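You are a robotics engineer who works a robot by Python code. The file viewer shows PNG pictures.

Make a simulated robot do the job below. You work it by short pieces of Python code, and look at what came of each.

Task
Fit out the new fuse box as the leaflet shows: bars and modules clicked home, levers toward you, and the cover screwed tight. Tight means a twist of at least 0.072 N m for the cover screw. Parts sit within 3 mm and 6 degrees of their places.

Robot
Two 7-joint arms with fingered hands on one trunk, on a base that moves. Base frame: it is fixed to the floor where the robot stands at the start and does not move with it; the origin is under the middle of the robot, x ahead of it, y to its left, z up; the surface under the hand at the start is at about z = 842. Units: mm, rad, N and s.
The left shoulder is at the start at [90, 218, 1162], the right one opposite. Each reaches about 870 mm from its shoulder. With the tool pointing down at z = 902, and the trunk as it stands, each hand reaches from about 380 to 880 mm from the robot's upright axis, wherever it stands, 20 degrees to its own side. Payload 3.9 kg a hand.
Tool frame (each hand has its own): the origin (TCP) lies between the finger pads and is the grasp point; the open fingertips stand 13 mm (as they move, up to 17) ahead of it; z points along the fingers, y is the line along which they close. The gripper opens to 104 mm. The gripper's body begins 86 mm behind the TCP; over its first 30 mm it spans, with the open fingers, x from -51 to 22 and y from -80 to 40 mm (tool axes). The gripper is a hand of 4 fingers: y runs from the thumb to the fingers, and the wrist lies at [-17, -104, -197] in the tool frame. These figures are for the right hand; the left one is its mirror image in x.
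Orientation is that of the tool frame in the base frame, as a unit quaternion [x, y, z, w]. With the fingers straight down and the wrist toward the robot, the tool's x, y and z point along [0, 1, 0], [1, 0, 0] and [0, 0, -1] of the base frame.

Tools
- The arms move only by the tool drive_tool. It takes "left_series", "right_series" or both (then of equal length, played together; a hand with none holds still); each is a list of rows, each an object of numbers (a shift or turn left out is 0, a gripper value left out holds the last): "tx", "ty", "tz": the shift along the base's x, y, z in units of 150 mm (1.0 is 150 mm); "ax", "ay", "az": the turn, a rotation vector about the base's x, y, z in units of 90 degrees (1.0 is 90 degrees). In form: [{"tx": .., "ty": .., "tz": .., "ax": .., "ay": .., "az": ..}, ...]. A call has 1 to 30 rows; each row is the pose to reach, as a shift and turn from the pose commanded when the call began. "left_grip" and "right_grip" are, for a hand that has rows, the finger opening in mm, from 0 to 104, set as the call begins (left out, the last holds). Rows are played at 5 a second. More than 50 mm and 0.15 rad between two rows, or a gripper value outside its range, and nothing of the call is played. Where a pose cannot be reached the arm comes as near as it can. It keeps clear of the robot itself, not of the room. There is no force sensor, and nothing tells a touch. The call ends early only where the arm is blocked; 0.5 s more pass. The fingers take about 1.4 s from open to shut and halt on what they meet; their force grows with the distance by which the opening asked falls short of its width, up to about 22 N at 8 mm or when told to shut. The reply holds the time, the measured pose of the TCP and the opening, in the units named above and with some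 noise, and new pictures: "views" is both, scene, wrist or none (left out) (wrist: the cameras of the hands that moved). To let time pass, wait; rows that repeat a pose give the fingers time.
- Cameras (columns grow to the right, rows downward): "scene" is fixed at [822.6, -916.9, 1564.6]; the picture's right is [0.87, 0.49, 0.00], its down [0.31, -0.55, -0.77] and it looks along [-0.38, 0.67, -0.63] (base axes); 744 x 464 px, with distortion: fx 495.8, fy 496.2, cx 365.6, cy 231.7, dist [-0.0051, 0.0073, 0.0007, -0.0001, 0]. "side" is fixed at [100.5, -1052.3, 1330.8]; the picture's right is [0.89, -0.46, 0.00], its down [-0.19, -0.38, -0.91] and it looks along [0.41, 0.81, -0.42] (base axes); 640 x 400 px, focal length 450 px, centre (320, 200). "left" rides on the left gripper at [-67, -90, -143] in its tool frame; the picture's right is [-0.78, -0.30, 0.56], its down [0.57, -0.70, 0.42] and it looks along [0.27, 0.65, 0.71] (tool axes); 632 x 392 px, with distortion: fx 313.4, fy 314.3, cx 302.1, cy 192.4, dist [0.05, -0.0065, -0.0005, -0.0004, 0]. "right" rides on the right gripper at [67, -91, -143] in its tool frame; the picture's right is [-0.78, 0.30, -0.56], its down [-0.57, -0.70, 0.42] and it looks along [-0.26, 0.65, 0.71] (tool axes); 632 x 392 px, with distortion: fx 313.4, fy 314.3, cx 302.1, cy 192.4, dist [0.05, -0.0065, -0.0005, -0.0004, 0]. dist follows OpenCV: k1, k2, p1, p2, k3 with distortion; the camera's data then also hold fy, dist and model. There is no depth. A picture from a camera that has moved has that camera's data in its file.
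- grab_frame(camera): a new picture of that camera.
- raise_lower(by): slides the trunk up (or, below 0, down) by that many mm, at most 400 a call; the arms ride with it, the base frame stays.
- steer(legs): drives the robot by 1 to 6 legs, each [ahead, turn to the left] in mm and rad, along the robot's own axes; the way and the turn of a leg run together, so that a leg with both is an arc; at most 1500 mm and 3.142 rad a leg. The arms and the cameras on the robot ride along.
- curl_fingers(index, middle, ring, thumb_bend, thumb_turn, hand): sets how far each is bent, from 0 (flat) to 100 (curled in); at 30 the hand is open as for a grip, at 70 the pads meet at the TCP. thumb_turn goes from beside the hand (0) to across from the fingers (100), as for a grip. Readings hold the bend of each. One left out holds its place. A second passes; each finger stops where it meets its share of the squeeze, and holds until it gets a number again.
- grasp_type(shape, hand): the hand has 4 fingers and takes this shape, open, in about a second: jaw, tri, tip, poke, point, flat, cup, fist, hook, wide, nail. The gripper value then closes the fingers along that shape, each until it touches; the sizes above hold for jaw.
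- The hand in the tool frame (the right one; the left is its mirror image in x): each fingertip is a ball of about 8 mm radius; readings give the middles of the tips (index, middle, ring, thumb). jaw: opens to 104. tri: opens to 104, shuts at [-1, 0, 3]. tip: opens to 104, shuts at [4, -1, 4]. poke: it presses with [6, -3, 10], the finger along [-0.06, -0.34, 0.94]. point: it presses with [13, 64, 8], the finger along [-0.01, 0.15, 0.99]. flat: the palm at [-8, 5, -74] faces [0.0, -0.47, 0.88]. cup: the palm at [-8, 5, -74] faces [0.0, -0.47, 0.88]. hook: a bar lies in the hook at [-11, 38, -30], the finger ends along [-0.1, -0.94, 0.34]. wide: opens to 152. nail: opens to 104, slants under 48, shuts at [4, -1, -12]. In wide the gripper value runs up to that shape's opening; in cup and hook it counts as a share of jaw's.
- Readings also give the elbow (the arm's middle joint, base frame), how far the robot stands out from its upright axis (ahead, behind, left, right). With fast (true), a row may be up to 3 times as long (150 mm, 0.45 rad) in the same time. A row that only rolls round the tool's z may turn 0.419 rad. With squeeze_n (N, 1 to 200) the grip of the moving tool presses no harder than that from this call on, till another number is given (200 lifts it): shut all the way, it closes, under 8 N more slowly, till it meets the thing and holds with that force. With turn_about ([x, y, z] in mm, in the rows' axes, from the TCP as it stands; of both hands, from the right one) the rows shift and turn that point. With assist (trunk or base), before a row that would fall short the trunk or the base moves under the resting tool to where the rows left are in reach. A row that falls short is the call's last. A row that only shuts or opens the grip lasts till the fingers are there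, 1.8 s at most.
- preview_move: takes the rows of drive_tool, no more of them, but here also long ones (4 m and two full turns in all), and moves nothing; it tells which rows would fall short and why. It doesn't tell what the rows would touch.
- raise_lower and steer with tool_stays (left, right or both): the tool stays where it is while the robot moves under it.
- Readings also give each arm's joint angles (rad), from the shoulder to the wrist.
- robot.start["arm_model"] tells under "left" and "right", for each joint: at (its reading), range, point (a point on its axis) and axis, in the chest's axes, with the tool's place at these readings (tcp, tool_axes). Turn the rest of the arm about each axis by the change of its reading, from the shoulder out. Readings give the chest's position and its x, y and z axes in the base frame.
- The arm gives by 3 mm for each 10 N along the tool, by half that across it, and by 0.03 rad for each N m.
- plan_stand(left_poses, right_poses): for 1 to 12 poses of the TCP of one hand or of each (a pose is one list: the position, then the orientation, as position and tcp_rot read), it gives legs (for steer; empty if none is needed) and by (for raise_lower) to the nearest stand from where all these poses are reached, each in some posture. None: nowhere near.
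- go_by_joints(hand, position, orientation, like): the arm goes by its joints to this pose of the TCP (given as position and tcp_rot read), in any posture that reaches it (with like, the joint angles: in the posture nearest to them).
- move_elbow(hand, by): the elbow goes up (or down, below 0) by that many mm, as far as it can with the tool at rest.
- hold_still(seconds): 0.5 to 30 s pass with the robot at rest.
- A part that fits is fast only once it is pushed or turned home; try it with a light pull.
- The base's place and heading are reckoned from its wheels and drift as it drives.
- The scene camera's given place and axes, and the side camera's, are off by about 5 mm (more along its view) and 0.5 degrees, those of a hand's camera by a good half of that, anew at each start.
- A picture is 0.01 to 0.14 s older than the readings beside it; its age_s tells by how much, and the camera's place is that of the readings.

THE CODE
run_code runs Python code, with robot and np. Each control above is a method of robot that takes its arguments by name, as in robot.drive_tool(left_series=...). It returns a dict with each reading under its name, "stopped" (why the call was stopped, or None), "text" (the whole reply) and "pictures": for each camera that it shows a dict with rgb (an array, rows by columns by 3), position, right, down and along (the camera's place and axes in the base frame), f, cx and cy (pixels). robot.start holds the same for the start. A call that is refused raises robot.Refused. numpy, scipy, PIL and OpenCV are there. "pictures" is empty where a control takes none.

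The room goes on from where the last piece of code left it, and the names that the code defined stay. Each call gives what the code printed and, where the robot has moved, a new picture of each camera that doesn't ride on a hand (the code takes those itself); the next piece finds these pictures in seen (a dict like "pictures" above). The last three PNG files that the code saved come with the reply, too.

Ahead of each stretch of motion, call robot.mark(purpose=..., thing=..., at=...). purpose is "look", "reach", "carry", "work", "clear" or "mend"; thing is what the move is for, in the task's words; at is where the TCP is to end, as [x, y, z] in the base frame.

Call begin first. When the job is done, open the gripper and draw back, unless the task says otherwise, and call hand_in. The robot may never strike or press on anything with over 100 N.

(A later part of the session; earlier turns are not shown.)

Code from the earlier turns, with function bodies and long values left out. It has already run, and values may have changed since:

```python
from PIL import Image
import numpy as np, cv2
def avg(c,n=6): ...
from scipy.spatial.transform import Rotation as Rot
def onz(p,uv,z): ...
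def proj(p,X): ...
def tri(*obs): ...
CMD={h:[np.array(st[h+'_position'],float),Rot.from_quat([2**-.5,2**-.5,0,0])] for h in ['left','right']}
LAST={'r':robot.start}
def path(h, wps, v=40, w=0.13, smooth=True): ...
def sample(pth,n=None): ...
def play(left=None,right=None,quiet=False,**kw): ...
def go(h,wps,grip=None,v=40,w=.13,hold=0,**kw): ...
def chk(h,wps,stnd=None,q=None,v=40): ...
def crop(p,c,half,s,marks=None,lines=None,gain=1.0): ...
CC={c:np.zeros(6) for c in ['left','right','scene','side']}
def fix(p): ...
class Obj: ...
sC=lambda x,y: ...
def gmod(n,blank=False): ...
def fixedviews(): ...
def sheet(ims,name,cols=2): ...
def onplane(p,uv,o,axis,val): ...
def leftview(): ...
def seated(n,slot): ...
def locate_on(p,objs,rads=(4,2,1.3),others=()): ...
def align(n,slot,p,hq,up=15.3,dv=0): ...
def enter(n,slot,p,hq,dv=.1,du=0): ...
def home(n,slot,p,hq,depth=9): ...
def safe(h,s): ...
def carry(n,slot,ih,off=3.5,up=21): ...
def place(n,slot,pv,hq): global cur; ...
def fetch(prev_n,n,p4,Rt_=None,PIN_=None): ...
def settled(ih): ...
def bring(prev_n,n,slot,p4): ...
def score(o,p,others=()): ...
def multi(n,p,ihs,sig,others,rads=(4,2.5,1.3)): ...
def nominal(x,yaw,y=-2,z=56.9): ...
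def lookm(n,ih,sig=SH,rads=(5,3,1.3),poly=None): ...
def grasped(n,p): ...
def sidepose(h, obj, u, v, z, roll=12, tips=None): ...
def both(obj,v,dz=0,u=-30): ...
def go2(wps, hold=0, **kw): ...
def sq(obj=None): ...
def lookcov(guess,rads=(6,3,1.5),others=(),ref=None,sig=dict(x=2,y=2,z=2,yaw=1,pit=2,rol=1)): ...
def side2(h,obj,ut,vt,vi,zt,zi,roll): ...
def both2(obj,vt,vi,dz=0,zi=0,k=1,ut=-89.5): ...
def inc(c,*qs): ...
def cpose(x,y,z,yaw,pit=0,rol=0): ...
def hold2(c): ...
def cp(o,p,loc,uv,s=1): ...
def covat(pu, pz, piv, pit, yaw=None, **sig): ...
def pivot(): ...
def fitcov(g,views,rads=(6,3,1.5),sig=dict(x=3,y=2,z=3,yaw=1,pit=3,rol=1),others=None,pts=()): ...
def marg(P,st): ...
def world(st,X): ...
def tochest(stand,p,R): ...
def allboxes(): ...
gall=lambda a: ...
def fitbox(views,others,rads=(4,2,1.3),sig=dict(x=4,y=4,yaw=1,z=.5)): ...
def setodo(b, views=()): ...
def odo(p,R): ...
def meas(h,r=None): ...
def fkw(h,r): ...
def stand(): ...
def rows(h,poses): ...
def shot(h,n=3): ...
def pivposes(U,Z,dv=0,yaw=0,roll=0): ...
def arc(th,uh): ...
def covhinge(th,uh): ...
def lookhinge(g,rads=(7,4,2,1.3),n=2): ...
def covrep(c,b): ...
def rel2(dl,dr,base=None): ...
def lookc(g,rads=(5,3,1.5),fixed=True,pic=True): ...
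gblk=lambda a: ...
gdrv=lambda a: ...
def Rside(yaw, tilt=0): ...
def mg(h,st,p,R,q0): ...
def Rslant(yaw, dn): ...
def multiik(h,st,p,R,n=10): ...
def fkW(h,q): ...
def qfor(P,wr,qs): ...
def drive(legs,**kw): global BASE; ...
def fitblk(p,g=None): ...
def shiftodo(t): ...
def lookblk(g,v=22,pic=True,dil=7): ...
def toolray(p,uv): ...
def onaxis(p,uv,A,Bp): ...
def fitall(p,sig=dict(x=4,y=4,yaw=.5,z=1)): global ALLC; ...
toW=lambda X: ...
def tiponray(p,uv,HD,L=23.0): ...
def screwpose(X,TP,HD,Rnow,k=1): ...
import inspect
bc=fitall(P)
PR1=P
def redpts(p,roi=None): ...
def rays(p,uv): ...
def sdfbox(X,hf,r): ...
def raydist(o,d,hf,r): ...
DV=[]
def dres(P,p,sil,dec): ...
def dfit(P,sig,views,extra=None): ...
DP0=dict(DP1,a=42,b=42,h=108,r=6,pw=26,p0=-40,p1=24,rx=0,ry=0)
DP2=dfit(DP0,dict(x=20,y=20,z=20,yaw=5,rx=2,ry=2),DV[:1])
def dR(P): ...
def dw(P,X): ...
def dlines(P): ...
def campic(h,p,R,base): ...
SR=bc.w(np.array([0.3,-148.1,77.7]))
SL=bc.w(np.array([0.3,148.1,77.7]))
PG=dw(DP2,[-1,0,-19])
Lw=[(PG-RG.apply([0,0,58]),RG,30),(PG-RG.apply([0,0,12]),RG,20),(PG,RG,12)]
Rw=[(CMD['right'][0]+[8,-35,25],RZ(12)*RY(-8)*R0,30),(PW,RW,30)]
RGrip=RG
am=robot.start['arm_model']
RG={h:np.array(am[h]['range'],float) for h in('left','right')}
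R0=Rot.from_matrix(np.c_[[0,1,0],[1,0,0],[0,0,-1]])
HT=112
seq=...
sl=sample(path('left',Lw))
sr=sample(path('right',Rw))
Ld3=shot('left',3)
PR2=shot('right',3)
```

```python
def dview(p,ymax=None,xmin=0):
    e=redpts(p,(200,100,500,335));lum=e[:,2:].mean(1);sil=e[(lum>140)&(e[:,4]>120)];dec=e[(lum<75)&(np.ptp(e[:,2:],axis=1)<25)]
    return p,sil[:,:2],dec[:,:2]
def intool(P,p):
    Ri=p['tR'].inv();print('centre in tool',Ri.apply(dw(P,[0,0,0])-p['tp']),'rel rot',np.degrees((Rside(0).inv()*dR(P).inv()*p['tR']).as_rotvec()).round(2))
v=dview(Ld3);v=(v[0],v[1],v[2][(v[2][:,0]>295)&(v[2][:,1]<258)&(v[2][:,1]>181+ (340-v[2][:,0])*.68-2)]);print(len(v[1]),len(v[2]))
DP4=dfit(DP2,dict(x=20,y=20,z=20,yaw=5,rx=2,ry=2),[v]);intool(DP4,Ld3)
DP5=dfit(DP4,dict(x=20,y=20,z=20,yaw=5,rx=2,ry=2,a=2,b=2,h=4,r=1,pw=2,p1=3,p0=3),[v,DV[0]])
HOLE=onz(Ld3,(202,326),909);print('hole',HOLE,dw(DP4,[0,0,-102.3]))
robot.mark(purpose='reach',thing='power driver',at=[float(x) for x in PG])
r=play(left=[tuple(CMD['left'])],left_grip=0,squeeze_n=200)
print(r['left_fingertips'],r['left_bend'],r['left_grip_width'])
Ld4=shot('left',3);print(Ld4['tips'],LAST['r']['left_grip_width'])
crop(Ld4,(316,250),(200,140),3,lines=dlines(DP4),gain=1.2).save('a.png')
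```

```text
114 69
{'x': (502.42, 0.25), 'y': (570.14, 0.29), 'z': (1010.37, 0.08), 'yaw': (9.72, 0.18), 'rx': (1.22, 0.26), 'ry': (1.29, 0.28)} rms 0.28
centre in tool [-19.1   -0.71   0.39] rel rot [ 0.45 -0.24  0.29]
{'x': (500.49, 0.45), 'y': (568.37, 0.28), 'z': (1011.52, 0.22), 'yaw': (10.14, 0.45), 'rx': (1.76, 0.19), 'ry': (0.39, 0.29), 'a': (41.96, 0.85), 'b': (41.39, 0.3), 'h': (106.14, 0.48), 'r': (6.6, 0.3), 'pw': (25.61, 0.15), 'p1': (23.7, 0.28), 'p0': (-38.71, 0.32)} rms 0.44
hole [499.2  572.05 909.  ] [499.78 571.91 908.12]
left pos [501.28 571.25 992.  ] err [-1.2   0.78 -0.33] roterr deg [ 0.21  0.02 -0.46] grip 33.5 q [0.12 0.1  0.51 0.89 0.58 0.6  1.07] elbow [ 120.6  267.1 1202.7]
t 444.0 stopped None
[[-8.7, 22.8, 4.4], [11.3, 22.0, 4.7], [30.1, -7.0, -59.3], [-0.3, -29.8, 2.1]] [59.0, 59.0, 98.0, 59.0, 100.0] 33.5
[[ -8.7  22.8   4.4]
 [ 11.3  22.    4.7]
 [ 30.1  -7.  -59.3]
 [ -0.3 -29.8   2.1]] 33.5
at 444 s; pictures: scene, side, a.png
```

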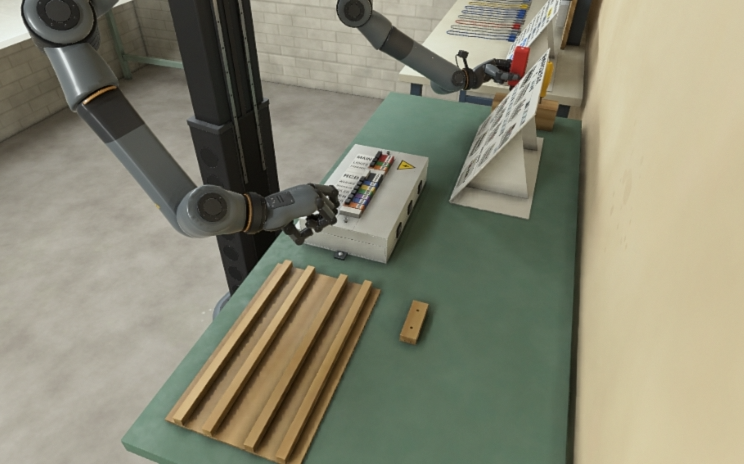

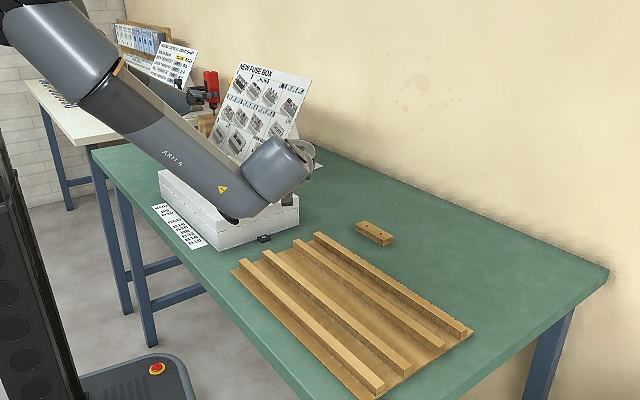

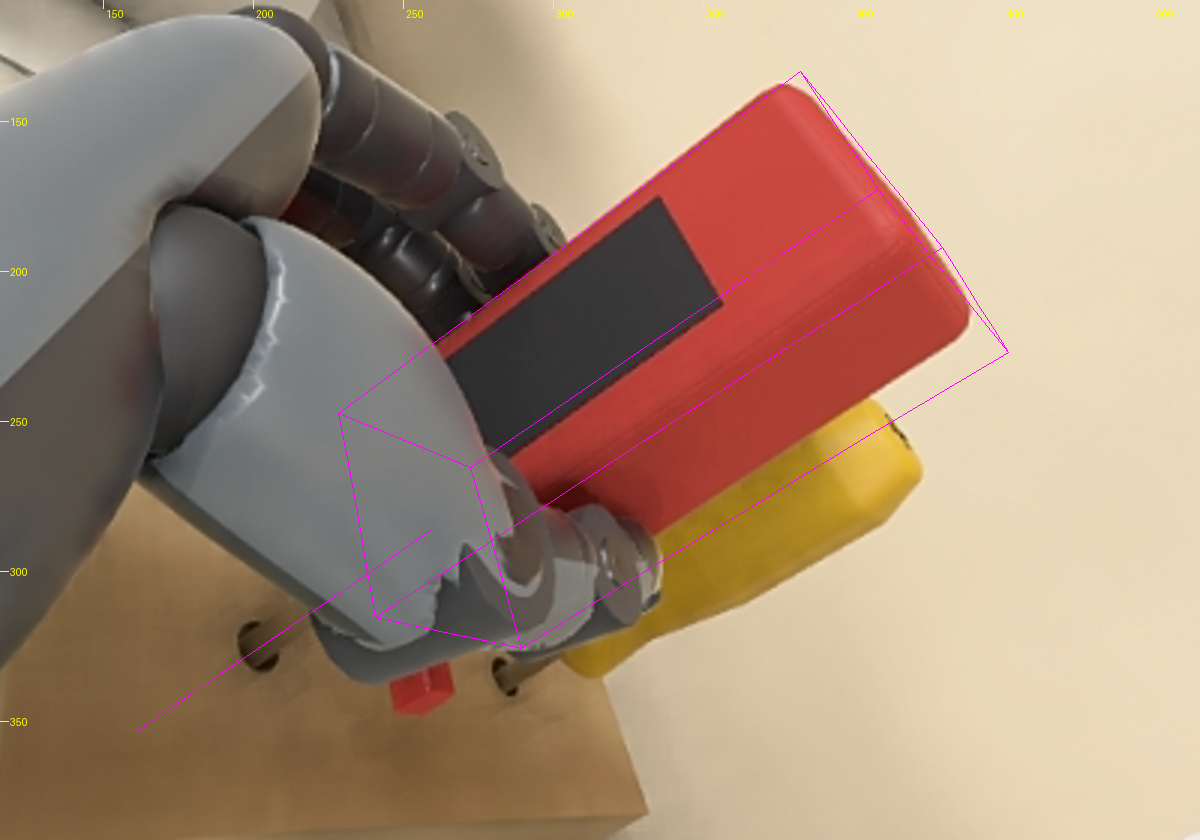

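```python
def scaled(P,s): return dict(P,**{k:DP0[k]*s for k in('a','b','h','r','pw','p0','p1')})
def dview2(p):
    e=redpts(p,(200,100,500,335));lum=e[:,2:].mean(1);sil=e[(lum>140)&(e[:,4]>120)];dec=e[(lum<75)&(np.ptp(e[:,2:],axis=1)<25)][:,:2]
    return p,sil[:,:2],dec
def decsel(P,v,tol=3):
    p,sil,dec=v;e=dres(P,p,[],dec);return p,sil,dec[np.abs(e)<tol]
v=dview2(Ld4);dec=v[2];dec=dec[(dec[:,0]>290)&(dec[:,1]<256)&(dec[:,1]>175+(335-dec[:,0])*.74-2)];v=(Ld4,v[1],dec);print(len(v[1]),len(dec))
for s in(1,.975,.952):
    Q=scaled(DP4,s);c=Ld4['position']+(dw(DP4,[0,0,0])-Ld4['position'])*s;Q.update(x=c[0],y=c[1],z=c[2])
    Q=dfit(Q,dict(x=20,y=20,z=20,yaw=10,rx=4,ry=4),[v]);intool(Q,Ld4)
    Ri=Ld4['tR'].inv();tw=Ld4['tp']+Ld4['tR'].apply(Ld4['tips'][[0,1,3]]);print(s,'tips in driver',dR(Q).inv().apply(tw-dw(Q,[0,0,0])).round(1).tolist())
PR3=shot('right',4);sc,sd=fixedviews()
ims=[crop(PR3,(135,22),(40,22),7,lines=dlines(Q),gain=1.3),crop(fix(sc),proj(fix(sc),dw(Q,[0,0,0]))[0],(30,30),9,lines=dlines(Q),gain=1.3),crop(fix(sd),proj(fix(sd),dw(Q,[0,0,0]))[0],(30,30),9,lines=dlines(Q),gain=1.3)]
W=Image.new('RGB',(1100,860));W.paste(ims[0],(0,0));W.paste(ims[1],(0,315));W.paste(ims[2],(550,315));W.save('a.png')
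```

```text
94 70
{'x': (501.24, 0.26), 'y': (572.97, 0.3), 'z': (1009.96, 0.08), 'yaw': (9.58, 0.21), 'rx': (-0.08, 0.28), 'ry': (1.11, 0.29)} rms 0.3
centre in tool [-18.89   3.21  -0.24] rel rot [ 0.31 -0.13  1.56]
1 tips in driver [[4.8, 19.8, -9.6], [5.1, 19.6, -29.7], [2.2, -32.5, -19.5]]
{'x': (498.11, 0.26), 'y': (570.06, 0.29), 'z': (1011.17, 0.08), 'yaw': (9.58, 0.21), 'rx': (-0.08, 0.28), 'ry': (1.11, 0.29)} rms 0.3
centre in tool [-20.09   0.87  -3.81] rel rot [ 0.31 -0.13  1.56]
0.975 tips in driver [[8.4, 22.2, -10.8], [8.7, 21.9, -30.8], [5.8, -30.1, -20.6]]
{'x': (495.24, 0.25), 'y': (567.38, 0.29), 'z': (1012.28, 0.08), 'yaw': (9.58, 0.21), 'rx': (-0.08, 0.28), 'ry': (1.11, 0.29)} rms 0.3
centre in tool [-21.2   -1.29  -7.1 ] rel rot [ 0.31 -0.13  1.56]
0.952 tips in driver [[11.7, 24.4, -11.8], [12.0, 24.1, -31.8], [9.1, -28.0, -21.6]]
at 444 s; pictures: a.png
```

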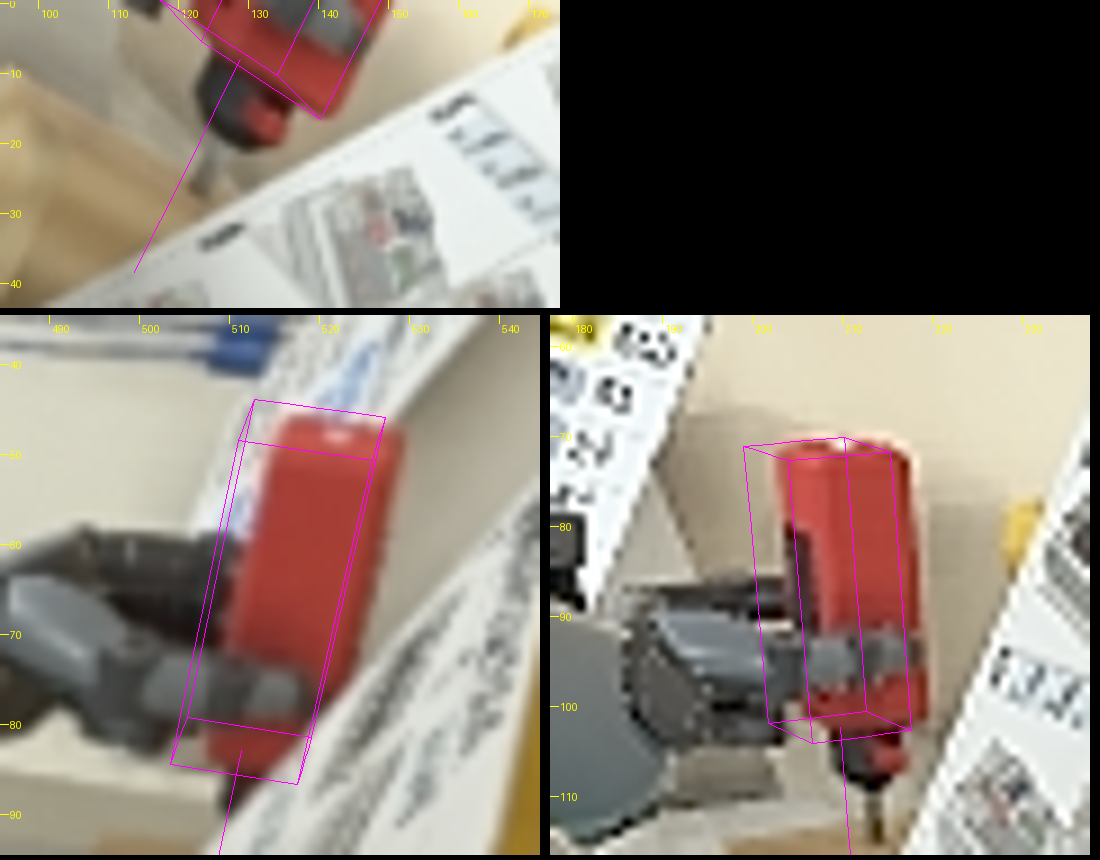

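```python
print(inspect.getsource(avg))
for i in range(3):
    r=robot.grab_frame(camera='left');print(r['time_s'],r['left_fingertips'],r['left_grip_width'],r['left_bend'])
Ld5=shot('left',3)
tw=Ld5['tp']+Ld5['tR'].apply(Ld5['tips'][[0,1,3]])
crop(Ld5,(310,250),(110,90),5,marks=tw,gain=1.5).save('a.png')
tw=Ld3['tp']+Ld3['tR'].apply(Ld3['tips'][[0,1,3]])
crop(Ld3,(310,260),(110,100),5,marks=tw,gain=1.5).save('b.png')
```

```text
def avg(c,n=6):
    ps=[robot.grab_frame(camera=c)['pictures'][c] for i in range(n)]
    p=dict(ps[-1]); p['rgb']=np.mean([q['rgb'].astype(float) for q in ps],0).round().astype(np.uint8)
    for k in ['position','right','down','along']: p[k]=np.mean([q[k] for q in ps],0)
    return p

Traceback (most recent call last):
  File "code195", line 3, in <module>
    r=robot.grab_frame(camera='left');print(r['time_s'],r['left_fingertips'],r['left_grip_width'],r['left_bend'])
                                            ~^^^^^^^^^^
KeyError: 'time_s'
at 444 s; pictures: none, as the robot has not moved
```

```python
r=robot.hold_still(seconds=0.5);LAST['r']=r;print(r['left_fingertips'],r['left_grip_width'],r['left_bend'])
Ld5=shot('left',3)
tw=Ld5['tp']+Ld5['tR'].apply(Ld5['tips'][[0,1,3]])
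crop(Ld5,(310,250),(110,90),5,marks=tw,gain=1.5).save('a.png')
tw=Ld3['tp']+Ld3['tR'].apply(Ld3['tips'][[0,1,3]])
crop(Ld3,(310,260),(110,100),5,marks=tw,gain=1.5).save('b.png')
print(np.abs(Ld5['rgb'].astype(float)-Ld4['rgb']).mean())
```

```text
[[-8.7, 22.8, 4.4], [11.3, 22.0, 4.7], [30.3, -6.0, -61.5], [-0.3, -29.8, 2.1]] 32.8 [59.0, 59.0, 100.0, 60.0, 100.0]
6.561995446912943
at 444 s; pictures: scene, side, a.png, b.png
```

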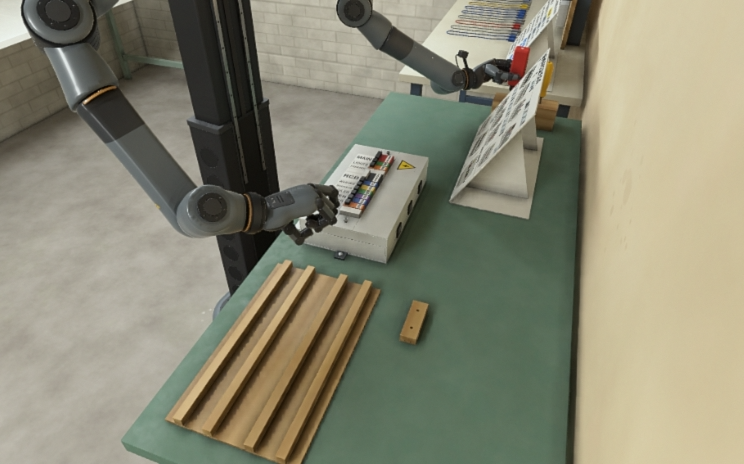

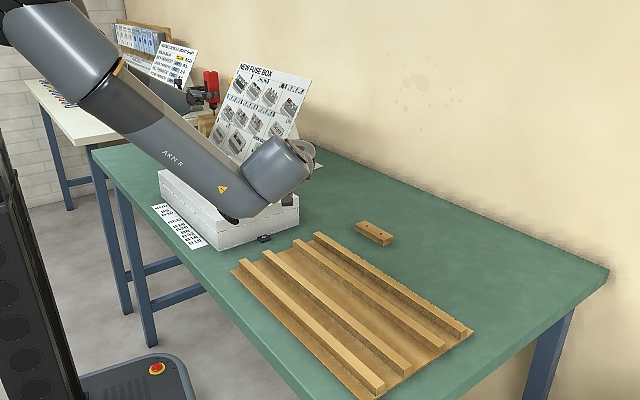

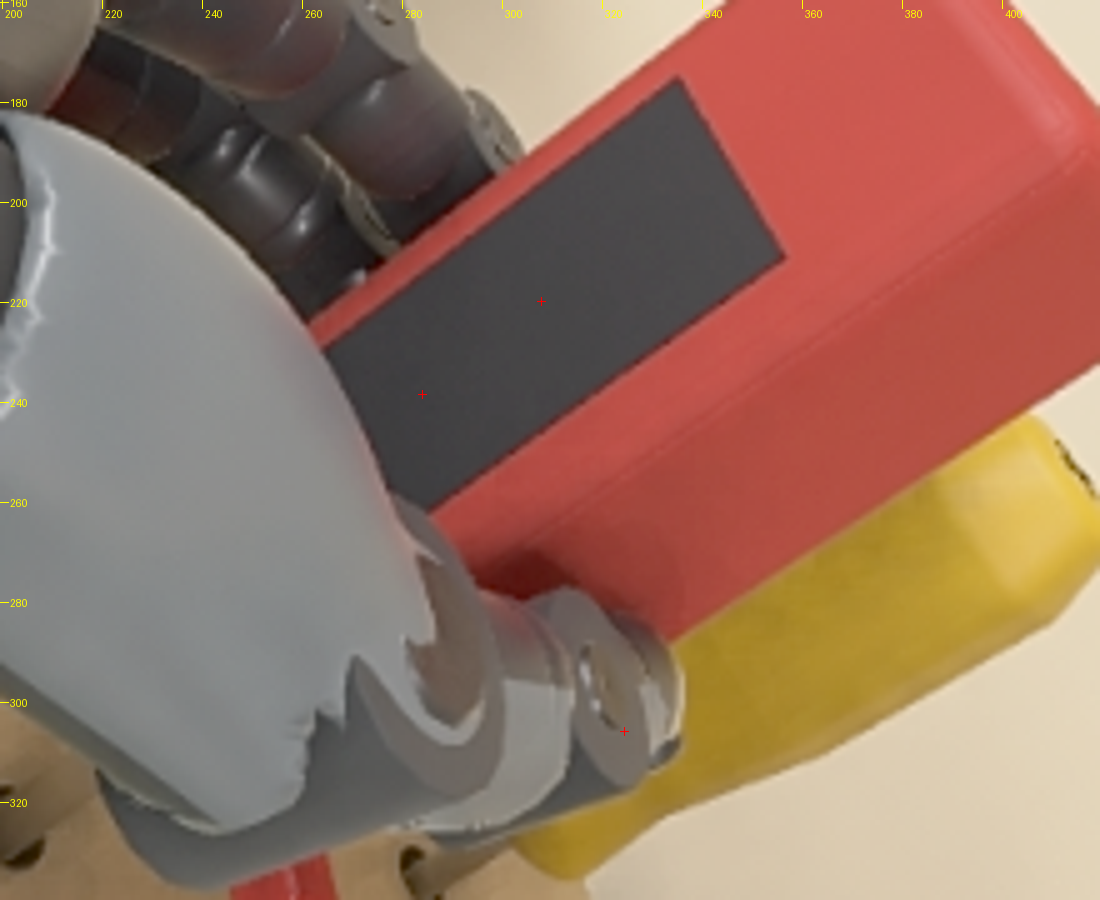

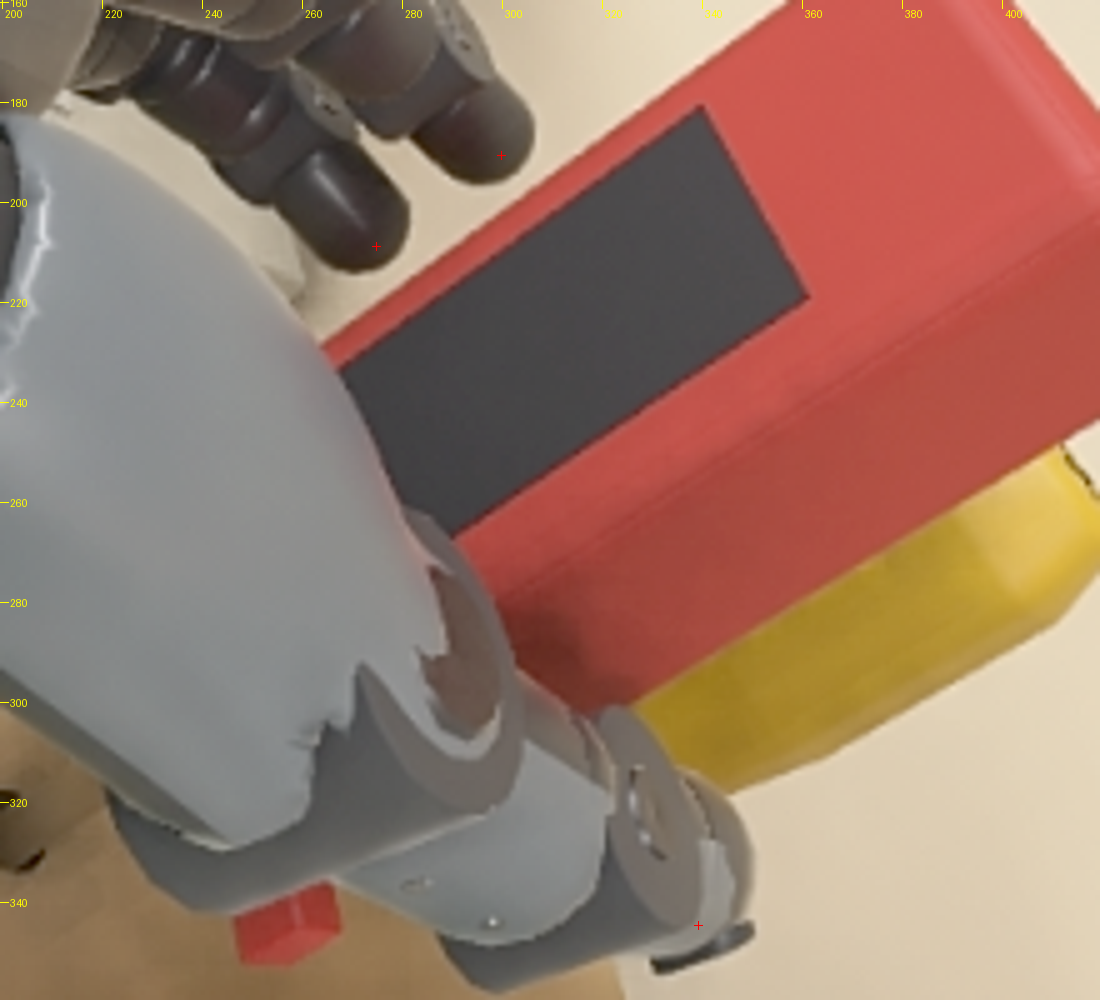

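```python
print(CC)
F=lambda v:(fix(v[0]),v[1],v[2])
v3=dview(Ld3);v3=(v3[0],v3[1],v3[2][(v3[2][:,0]>295)&(v3[2][:,1]<258)&(v3[2][:,1]>181+ (340-v3[2][:,0])*.68-2)])
DPa=dfit(DP4,dict(x=20,y=20,z=20,yaw=5,rx=2,ry=2,a=3,b=3,h=6,r=1,pw=3,p1=4,p0=4),[F(v3),F(DV[0]),F(DV[1])])
v=dview2(Ld5);dec=v[2];dec=dec[(dec[:,0]>290)&(dec[:,1]<256)&(dec[:,1]>175+(335-dec[:,0])*.74-2)];v5=(Ld5,v[1],dec)
for s in(1,.975,.952):
    Q=scaled(DP4,s);c=Ld5['position']+(dw(DP4,[0,0,0])-Ld5['position'])*s;Q.update(x=c[0],y=c[1],z=c[2])
    Q=dfit(Q,dict(x=20,y=20,z=20,yaw=10,rx=4,ry=4),[F(v5)]);intool(Q,Ld5)
    tw=Ld5['tp']+Ld5['tR'].apply(Ld5['tips'][[0,1,3]]);print(s,'tips in driver',dR(Q).inv().apply(tw-dw(Q,[0,0,0])).round(1).tolist())
hd=onz(fix(PR1),(274.3,272.3),bc.par['z']+77.7);print('head',hd,bc.loc(hd))
```

```text
{'left': array([ 1.37,  0.96, -5.37,  0.34,  0.03, -0.01]), 'right': array([-1.96, -0.57, -1.61, -0.14, -0.23,  0.11]), 'scene': array([-2.77, -2.15,  4.05,  0.11, -0.34,  0.12]), 'side': array([ 0.94, -2.17,  5.7 ,  0.07, -0.26,  0.16])}
{'x': (497.3, 0.26), 'y': (561.27, 0.15), 'z': (1012.82, 0.21), 'yaw': (9.3, 0.28), 'rx': (1.42, 0.14), 'ry': (0.67, 0.23), 'a': (40.53, 0.52), 'b': (41.3, 0.21), 'h': (105.8, 0.45), 'r': (6.49, 0.27), 'pw': (25.55, 0.11), 'p1': (23.81, 0.26), 'p0': (-38.83, 0.31)} rms 0.4
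{'x': (499.88, 0.26), 'y': (567.38, 0.3), 'z': (1011.3, 0.08), 'yaw': (9.41, 0.21), 'rx': (-0.28, 0.28), 'ry': (1.27, 0.29)} rms 0.31
centre in tool [-20.18  -2.08  -2.53] rel rot [ 0.14 -0.29  1.76]
1 tips in driver [[7.0, 25.2, -10.7], [7.4, 25.0, -30.7], [4.7, -27.1, -20.7]]
{'x': (496.74, 0.26), 'y': (564.48, 0.29), 'z': (1012.52, 0.08), 'yaw': (9.42, 0.21), 'rx': (-0.28, 0.28), 'ry': (1.27, 0.29)} rms 0.31
centre in tool [-21.4   -4.4   -6.11] rel rot [ 0.14 -0.29  1.76]
0.975 tips in driver [[10.6, 27.6, -11.8], [11.0, 27.4, -31.8], [8.3, -24.8, -21.8]]
{'x': (493.86, 0.25), 'y': (561.81, 0.29), 'z': (1013.65, 0.08), 'yaw': (9.42, 0.21), 'rx': (-0.28, 0.28), 'ry': (1.27, 0.29)} rms 0.3
centre in tool [-22.52  -6.54  -9.41] rel rot [ 0.14 -0.28  1.76]
0.952 tips in driver [[13.9, 29.7, -12.8], [14.3, 29.5, -32.9], [11.6, -22.6, -22.9]]
head [ 376.97 -215.39  921.03] [   0.18 -148.24   77.7 ]
at 444 s; pictures: none, as the robot has not moved
```

```python
DQ5=dfit(DP4,dict(x=20,y=20,z=20,yaw=10,rx=4,ry=4),[F(v5)])
RACK=[CMD['left'][0].copy(),CMD['left'][1]];RACKm=(Ld5['tp'].copy(),Ld5['tR'])
p0,Rc=CMD['left']
robot.mark(purpose='carry',thing='power driver',at=[float(x) for x in p0+[0,0,62]])
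go('left',[(p0+[0,0,8],None,4),(p0+[0,0,62],None,14)])
Ld6=shot('left',3);print(Ld6['tips'])
crop(Ld6,(300,250),(200,140),3,gain=1.3).save('a.png')
```

```text
{'x': (499.88, 0.26), 'y': (567.38, 0.3), 'z': (1011.3, 0.08), 'yaw': (9.41, 0.21), 'rx': (-0.28, 0.28), 'ry': (1.27, 0.29)} rms 0.31
left pos [ 498.59  572.26 1053.6 ] err [-3.89  1.8  -0.73] roterr deg [ 0.06 -0.15 -0.62] grip 32.7 q [ 0.03 -0.04  0.61  1.31  0.65  0.34  0.86] elbow [  91.   228.2 1191.8]
t 446.0 stopped None
[[ -8.7  22.8   4.4]
 [ 11.3  22.    4.7]
 [ 30.3  -4.3 -63.3]
 [  0.5 -30.2   3.8]]
at 446 s; pictures: scene, side, a.png
```

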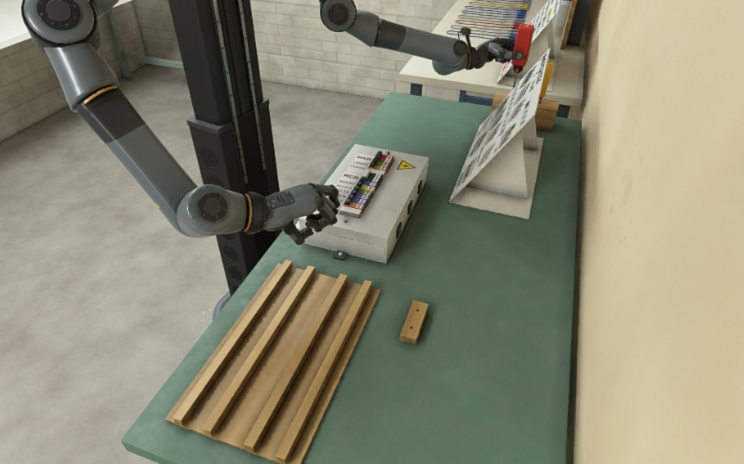

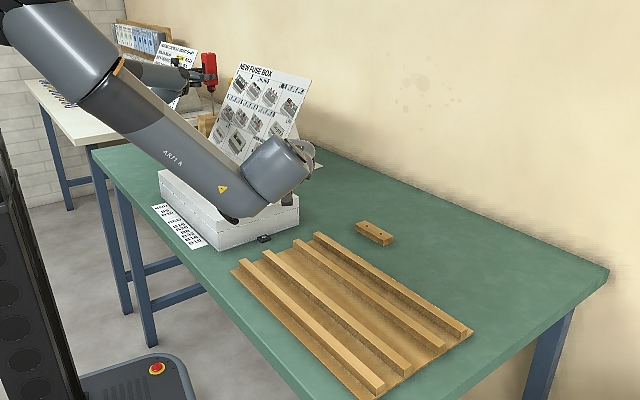

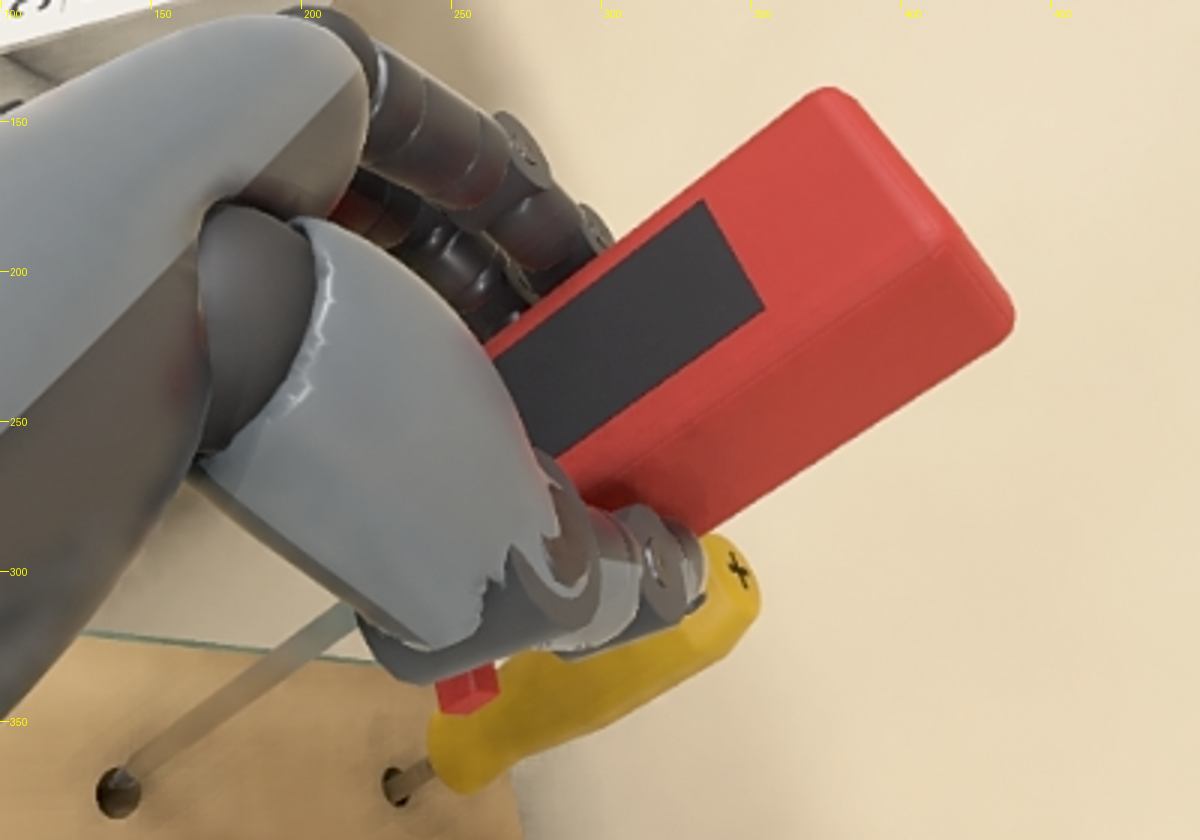

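```python
def dtool(p,P0,sig=dict(x=20,y=20,z=20,yaw=10,rx=4,ry=4)):
    v=dview2(p);dec=v[2];dec=dec[(dec[:,0]>290)&(dec[:,1]<256)&(dec[:,1]>175+(335-dec[:,0])*.74-3)]
    Q=dfit(P0,sig,[(fix(p),v[1],dec)]);intool(Q,p);return Q
DQ6=dtool(Ld6,dict(DQ5,z=DQ5['z']+62))
print(Ld6['raw'])
fp=fix(Ld6)
crop(fp,(160,358),(45,33),12,marks=dw(DQ6,[[0,0,z] for z in range(-110,-175,-10)]),gain=1.3).save('a.png')
print(onz(fp,(139,374),909),onz(fix(Ld3),(202,326),909),onz(fix(Ld5),(202,325),909))
print(tri([(fp,(139,374)),(fix(Ld3),(202,326))]) if True else '')
```

```text
{'x': (498.69, 0.21), 'y': (568.83, 0.19), 'z': (1073.65, 0.07), 'yaw': (9.23, 0.15), 'rx': (0.1, 0.19), 'ry': (0.7, 0.26)} rms 0.29
centre in tool [-19.46  -2.24  -2.7 ] rel rot [-0.04  0.35  1.27]
[[-1.17  1.4  -0.36]
 [-3.89  1.8  -0.73]
 [-9.    2.07 -0.07]
 [-1.91  1.41 -0.13]]
[498.59 566.8  909.  ] [498.57 566.9  909.  ] [498.65 566.49 909.  ]
Traceback (most recent call last):
  File "code199", line 9, in <module>
    print(tri([(fp,(139,374)),(fix(Ld3),(202,326))]) if True else '')
          ~~~^^^^^^^^^^^^^^^^^^^^^^^^^^^^^^^^^^^^^^^
  File "code3", line 19, in tri
    o,d=ray(p,uv);M=np.eye(3)-np.outer(d,d);A+=M;b+=M@o;rs.append((o,M))
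        ~~~^^^^^^
  File "code3", line 9, in ray
    n=cv2.undistortPoints(np.array([[uv]],float),K(p),D(p))[0,0]
                          ~~~~~~~~^^^^^^^^^^^^^^
ValueError: setting an array element with a sequence. The requested array has an inhomogeneous shape after 3 dimensions. The detected shape was (1, 1, 2) + inhomogeneous part.
at 446 s; pictures: a.png
```

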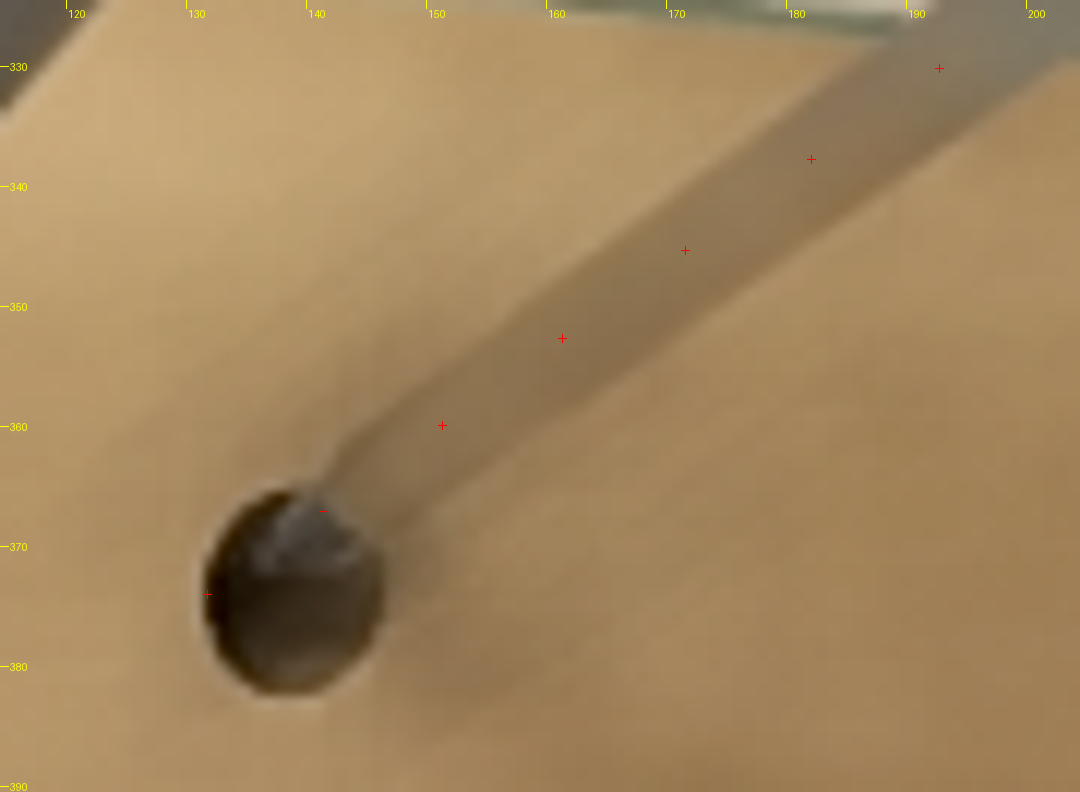

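```python
HOLE=np.array([498.6,566.8,909.])
Ri=Ld6['tR'].inv();TOPd=Ri.apply(dw(DQ6,[0,0,0])-Ld6['tp']);TIPd=Ri.apply(dw(DQ6,[0,0,-165.5])-Ld6['tp'])
print(TOPd,TIPd,onaxis(Ld6,(135.8,371.3),TOPd,TIPd))
def dpose(X,yaw): return screwpose(X,TIPd,TOPd,Rside(yaw))
pR,RR=dpose(SR+[0,0,15],-75);print(pR)
p0,Rc=CMD['left']
Lw=[(p0+[-3,-2,28],None,16),(np.array([425,480,1112.]),Rside(-5),35),(np.array([375,300,1118.]),Rside(-30),42),(np.array([355,50,1118.]),Rside(-55),42),(pR+[-5,40,32],RR,35),(pR+[0,0,12],RR,18),(pR,RR,8)]
chk('left',Lw);s=sample(path('left',Lw));print(len(s));safe('left',s)
tips=np.array([p_+R_.apply(TIPd) for p_,R_ in s]);print(tips.round())
```

```text
[-19.46  -2.24  -2.7 ] [146.    -5.91  -1.7 ] (array([146.38,  -5.91,  -1.7 ]), array([146.38,  -5.97,  -1.66]), np.float64(165.88070693467662))
[ 380.32 -217.03 1082.11]
left min margin 0.27 q [-0.17  0.01 -1.    1.54  0.98  0.32  0.46] elbow [  20.  197. 1194.]
27
[[ 497.  566.  924.]
 [ 492.  561.  938.]
 [ 471.  535.  946.]
 [ 451.  509.  955.]
 [ 430.  483.  963.]
 [ 415.  449.  967.]
 [ 404.  410.  968.]
 [ 393.  371.  969.]
 [ 381.  333.  971.]
 [ 370.  294.  972.]
 [ 367.  254.  972.]
 [ 363.  214.  972.]
 [ 360.  173.  972.]
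 [ 356.  133.  972.]
 [ 353.   93.  972.]
 [ 350.   53.  972.]
 [ 352.   19.  971.]
 [ 355.  -14.  971.]
 [ 359.  -47.  970.]
 [ 362.  -80.  970.]
 [ 366. -113.  969.]
 [ 369. -147.  969.]
 [ 372. -177.  967.]
 [ 374. -193.  959.]
 [ 376. -208.  952.]
 [ 377. -215.  944.]
 [ 377. -215.  936.]]
at 446 s; pictures: scene, side
```

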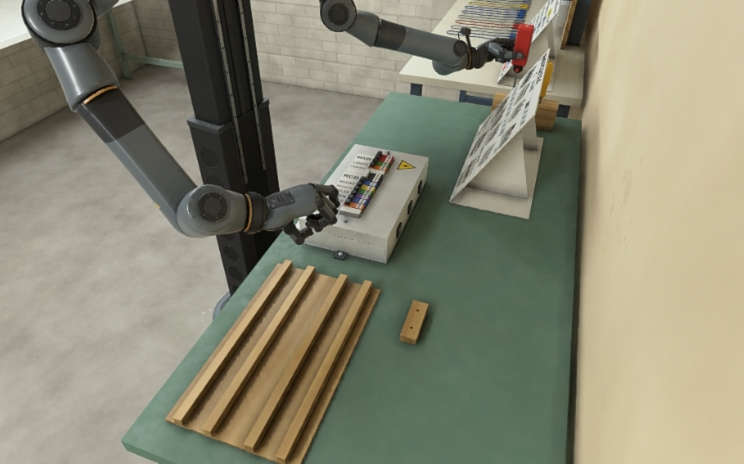

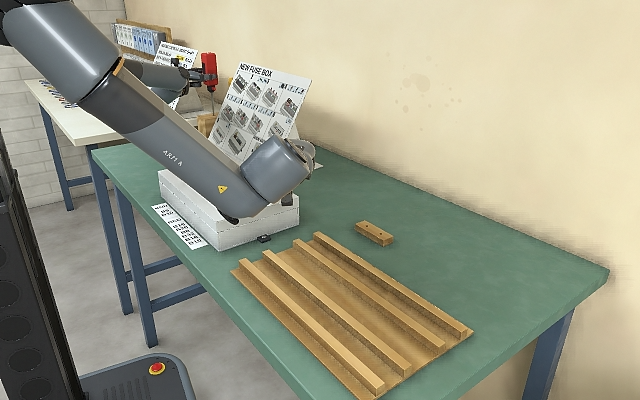

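```python
robot.mark(purpose='carry',thing='power driver',at=[float(x) for x in pR])
play(left=s)
Ld7=shot('left',4);PR4=shot('right',4);print(Ld7['raw'],Ld7['tips'])
tw=Ld7['tp']+Ld7['tR'].apply(np.array([TIPd,TOPd]));print(tw,tw[0]-SR)
crop(fix(Ld7),(316,196),(316,196),2,marks=np.array([tw[0],SR]),gain=1.2).save('a.png');crop(fix(PR4),(316,196),(316,196),2,marks=np.array([tw[0],SR]),gain=1.1).save('b.png')
```

```text
left pos [ 380.27 -216.98 1082.5 ] err [-0.05  0.05  0.39] roterr deg [ 0.22 -0.25 -0.69] grip 32.1 q [-0.21 -0.01 -0.98  1.52  0.85  0.3   0.55] elbow [  15.5  194.5 1196.7]
t 452.0 stopped None
[[-0.59 -0.14 -0.42]
 [-0.05  0.05  0.39]
 [-2.06  1.07  1.46]
 [-0.32 -0.05 -0.01]] [[ -9.2  22.3   4. ]
 [ 11.3  22.    4.7]
 [ 30.   -4.2 -63.9]
 [ -0.7 -29.3   3.8]]
[[ 377.42 -214.7   936.01]
 [ 376.69 -215.3  1101.51]] [ 0.35  0.53 14.98]
at 452 s; pictures: scene, side, a.png, b.png
```

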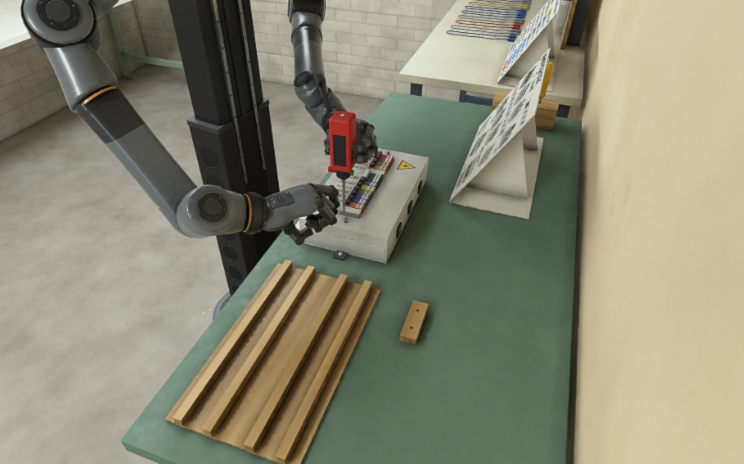

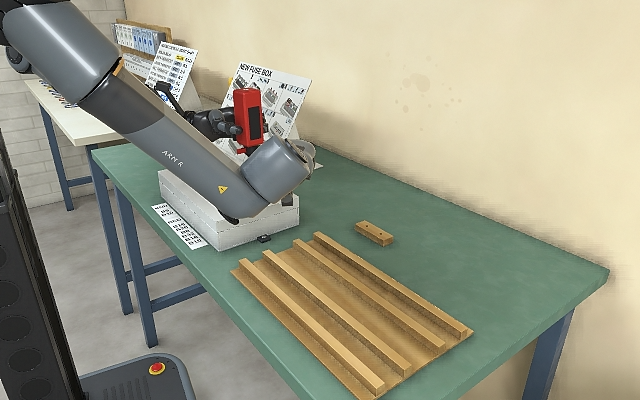

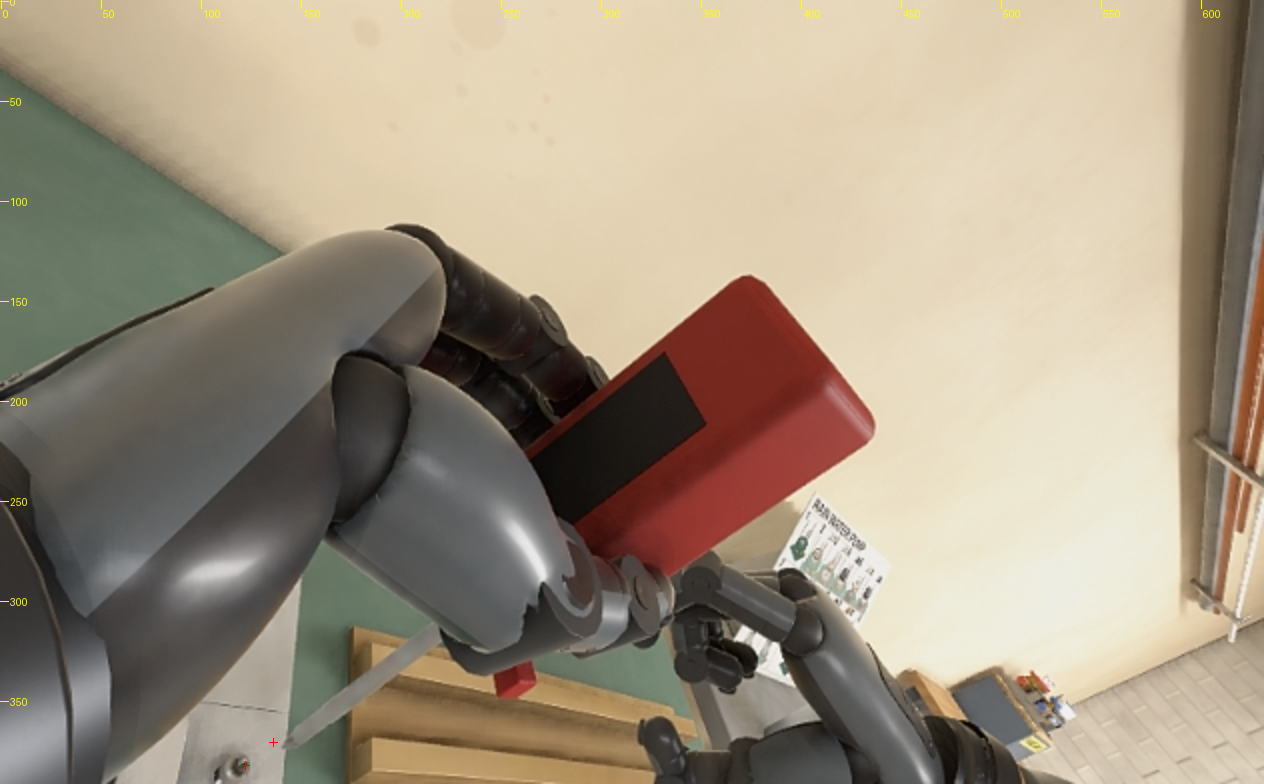

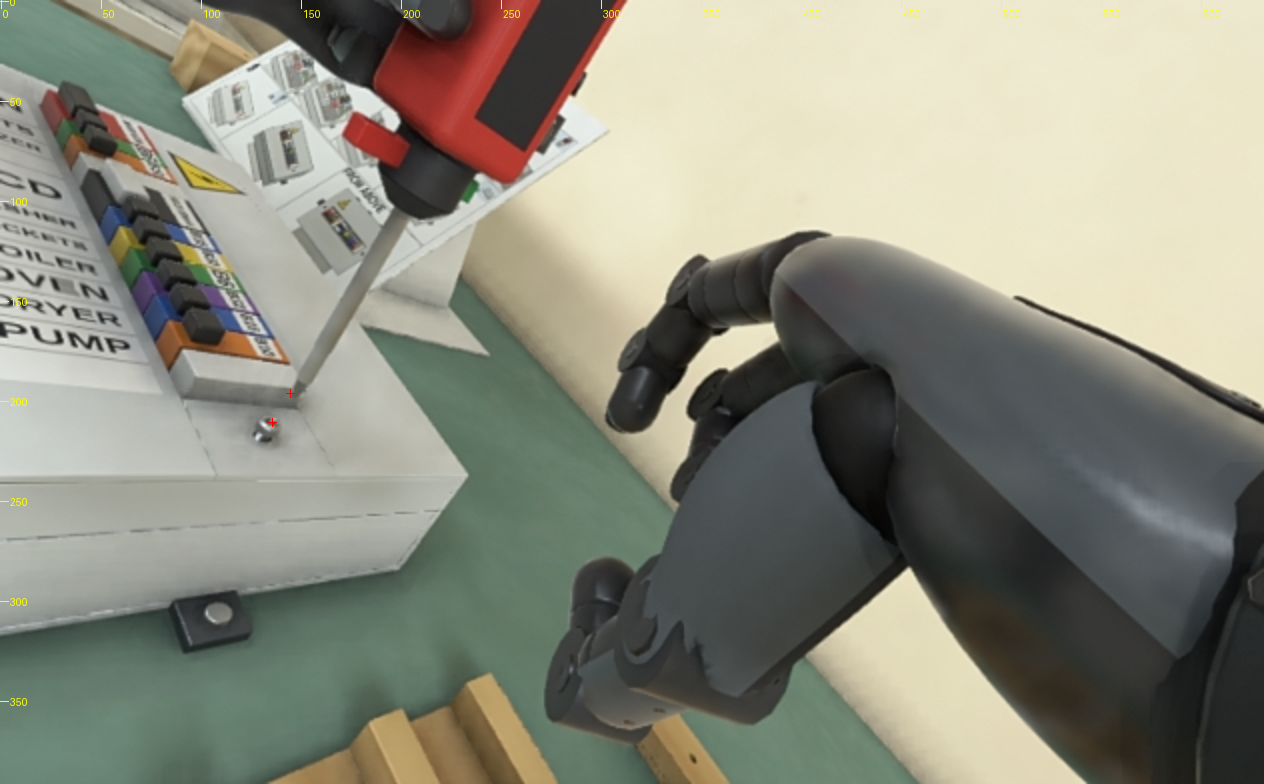

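```python
def two(A,B,ca,cb,marks=None,g=1.2,nm='a.png',hf=(28,24),s=11):
    W=Image.new('RGB',(4*hf[0]*s+10,2*hf[1]*s));W.paste(crop(fix(A),ca,hf,s,marks=marks,gain=g),(0,0));W.paste(crop(fix(B),cb,hf,s,marks=marks,gain=g),(2*hf[0]*s+10,0));W.save(nm)
two(Ld7,PR4,(133,370),(142,202))
P0=dict(DQ6,x=tw[1][0],y=tw[1][1],z=tw[1][2],yaw=-75,rx=0,ry=0)
DQ7=dtool(Ld7,P0);print(dw(DQ7,[0,0,-165.9])-SR,proj(fix(Ld7),dw(DQ7,[0,0,-165.9])),proj(fix(PR4),dw(DQ7,[0,0,-165.9])))
```

```text
{'x': (377.07, 0.29), 'y': (-215.3, 0.22), 'z': (1101.42, 0.09), 'yaw': (-75.92, 0.2), 'rx': (-0.17, 0.27), 'ry': (-1.13, 0.29)} rms 0.32
centre in tool [-19.35  -1.87  -2.61] rel rot [-0.21  1.62  1.74]
[ 0.31 -3.37 14.52] [[140.84 372.86]] [[145.49 199.54]]
at 452 s; pictures: a.png
```

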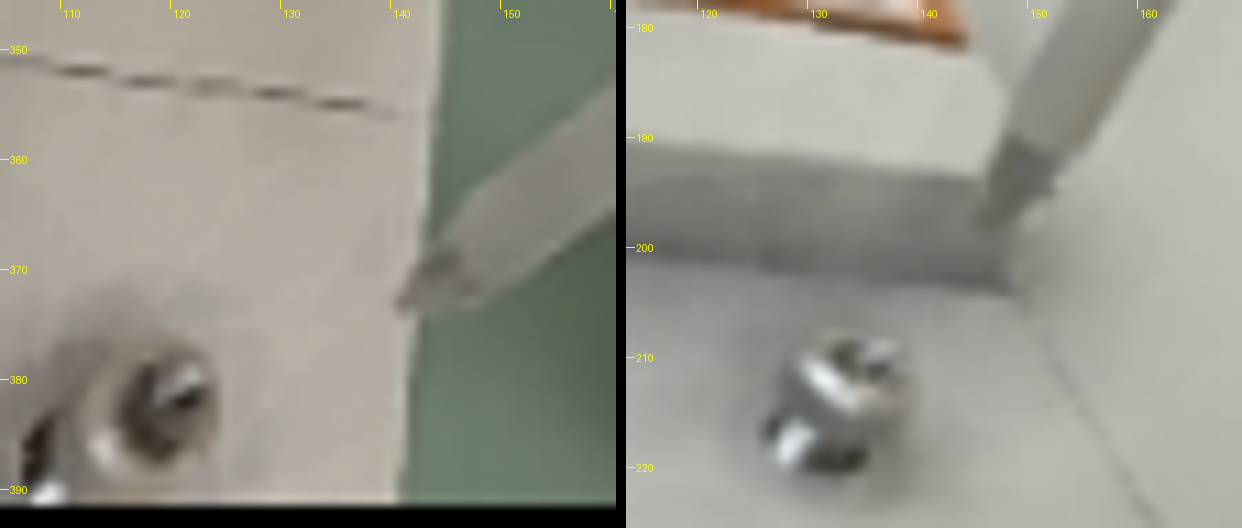

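```python
T_,e1=tri((fix(Ld7),(140.7,373.4)),(fix(PR4),(145.7,198.6)));H_,e2=tri((fix(Ld7),(119.5,382.3)),(fix(PR4),(134.7,211.5)));print(T_,e1,H_,e2,T_-H_)
def retool(p,Q,T):
    Ri=p['tR'].inv();tip=Ri.apply(T-p['tp']);return tip,tip+Ri.apply(dR(Q).apply([0,0,165.9]))
TIPd,TOPd=retool(Ld7,DQ7,T_);print(TIPd,TOPd)
def aim(p,T,X,k=1):
    # commanded pose that brings the tip (now at T) to X with the driver upright
    a=p['tR'].apply(TIPd-TOPd);a/=np.linalg.norm(a);dRr=Rot.from_rotvec(np.cross(a,[0,0,-1])*k)
    pc,Rc=CMD['left'];return pc+(X-T)+(T-p['tp'])-dRr.apply(T-p['tp']),dRr*Rc
p1,R1=aim(Ld7,T_,H_+[0,0,2.0]);print(p1)
robot.mark(purpose='carry',thing='power driver',at=[float(x) for x in p1])
go('left',[(p1+[0,0,5],R1,4),(p1,R1,2.5)])
Ld8=shot('left',4);PR5=shot('right',4);print(Ld8['raw'])
two(Ld8,PR5,(140,368),(138,206),hf=(20,17),s=15)
DQ8=dtool(Ld8,dict(DQ7,z=DQ7['z']-13));print(dw(DQ8,[0,0,-165.9])-H_)
```

```text
[ 376.99 -218.37  936.15] [0.3, 0.3] [ 377.41 -214.13  919.32] [0.0, 0.0] [-0.42 -4.24 16.83]
[145.79  -7.22   1.75] [-19.97  -2.17  -2.93]
[ 381.   -215.69 1067.27]
left pos [ 379.47 -215.57 1066.2 ] err [-1.53  0.12 -1.07] roterr deg [ 0.05 -0.28 -0.61] grip 32.1 q [-0.18 -0.   -0.99  1.48  0.85  0.34  0.56] elbow [  20.9  200.1 1193.9]
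t 453.5 stopped None
[[-1.06 -0.44 -0.75]
 [-1.53  0.12 -1.07]
 [-4.2   0.9   0.1 ]
 [-1.75 -0.18 -1.1 ]]
{'x': (376.33, 0.3), 'y': (-214.44, 0.23), 'z': (1085.52, 0.09), 'yaw': (-75.9, 0.21), 'rx': (0.13, 0.28), 'ry': (-0.22, 0.3)} rms 0.32
centre in tool [-19.35  -1.86  -2.59] rel rot [-0.17  1.64  1.71]
[-0.57 -0.85  0.3 ]
at 453 s; pictures: scene, side, a.png
```

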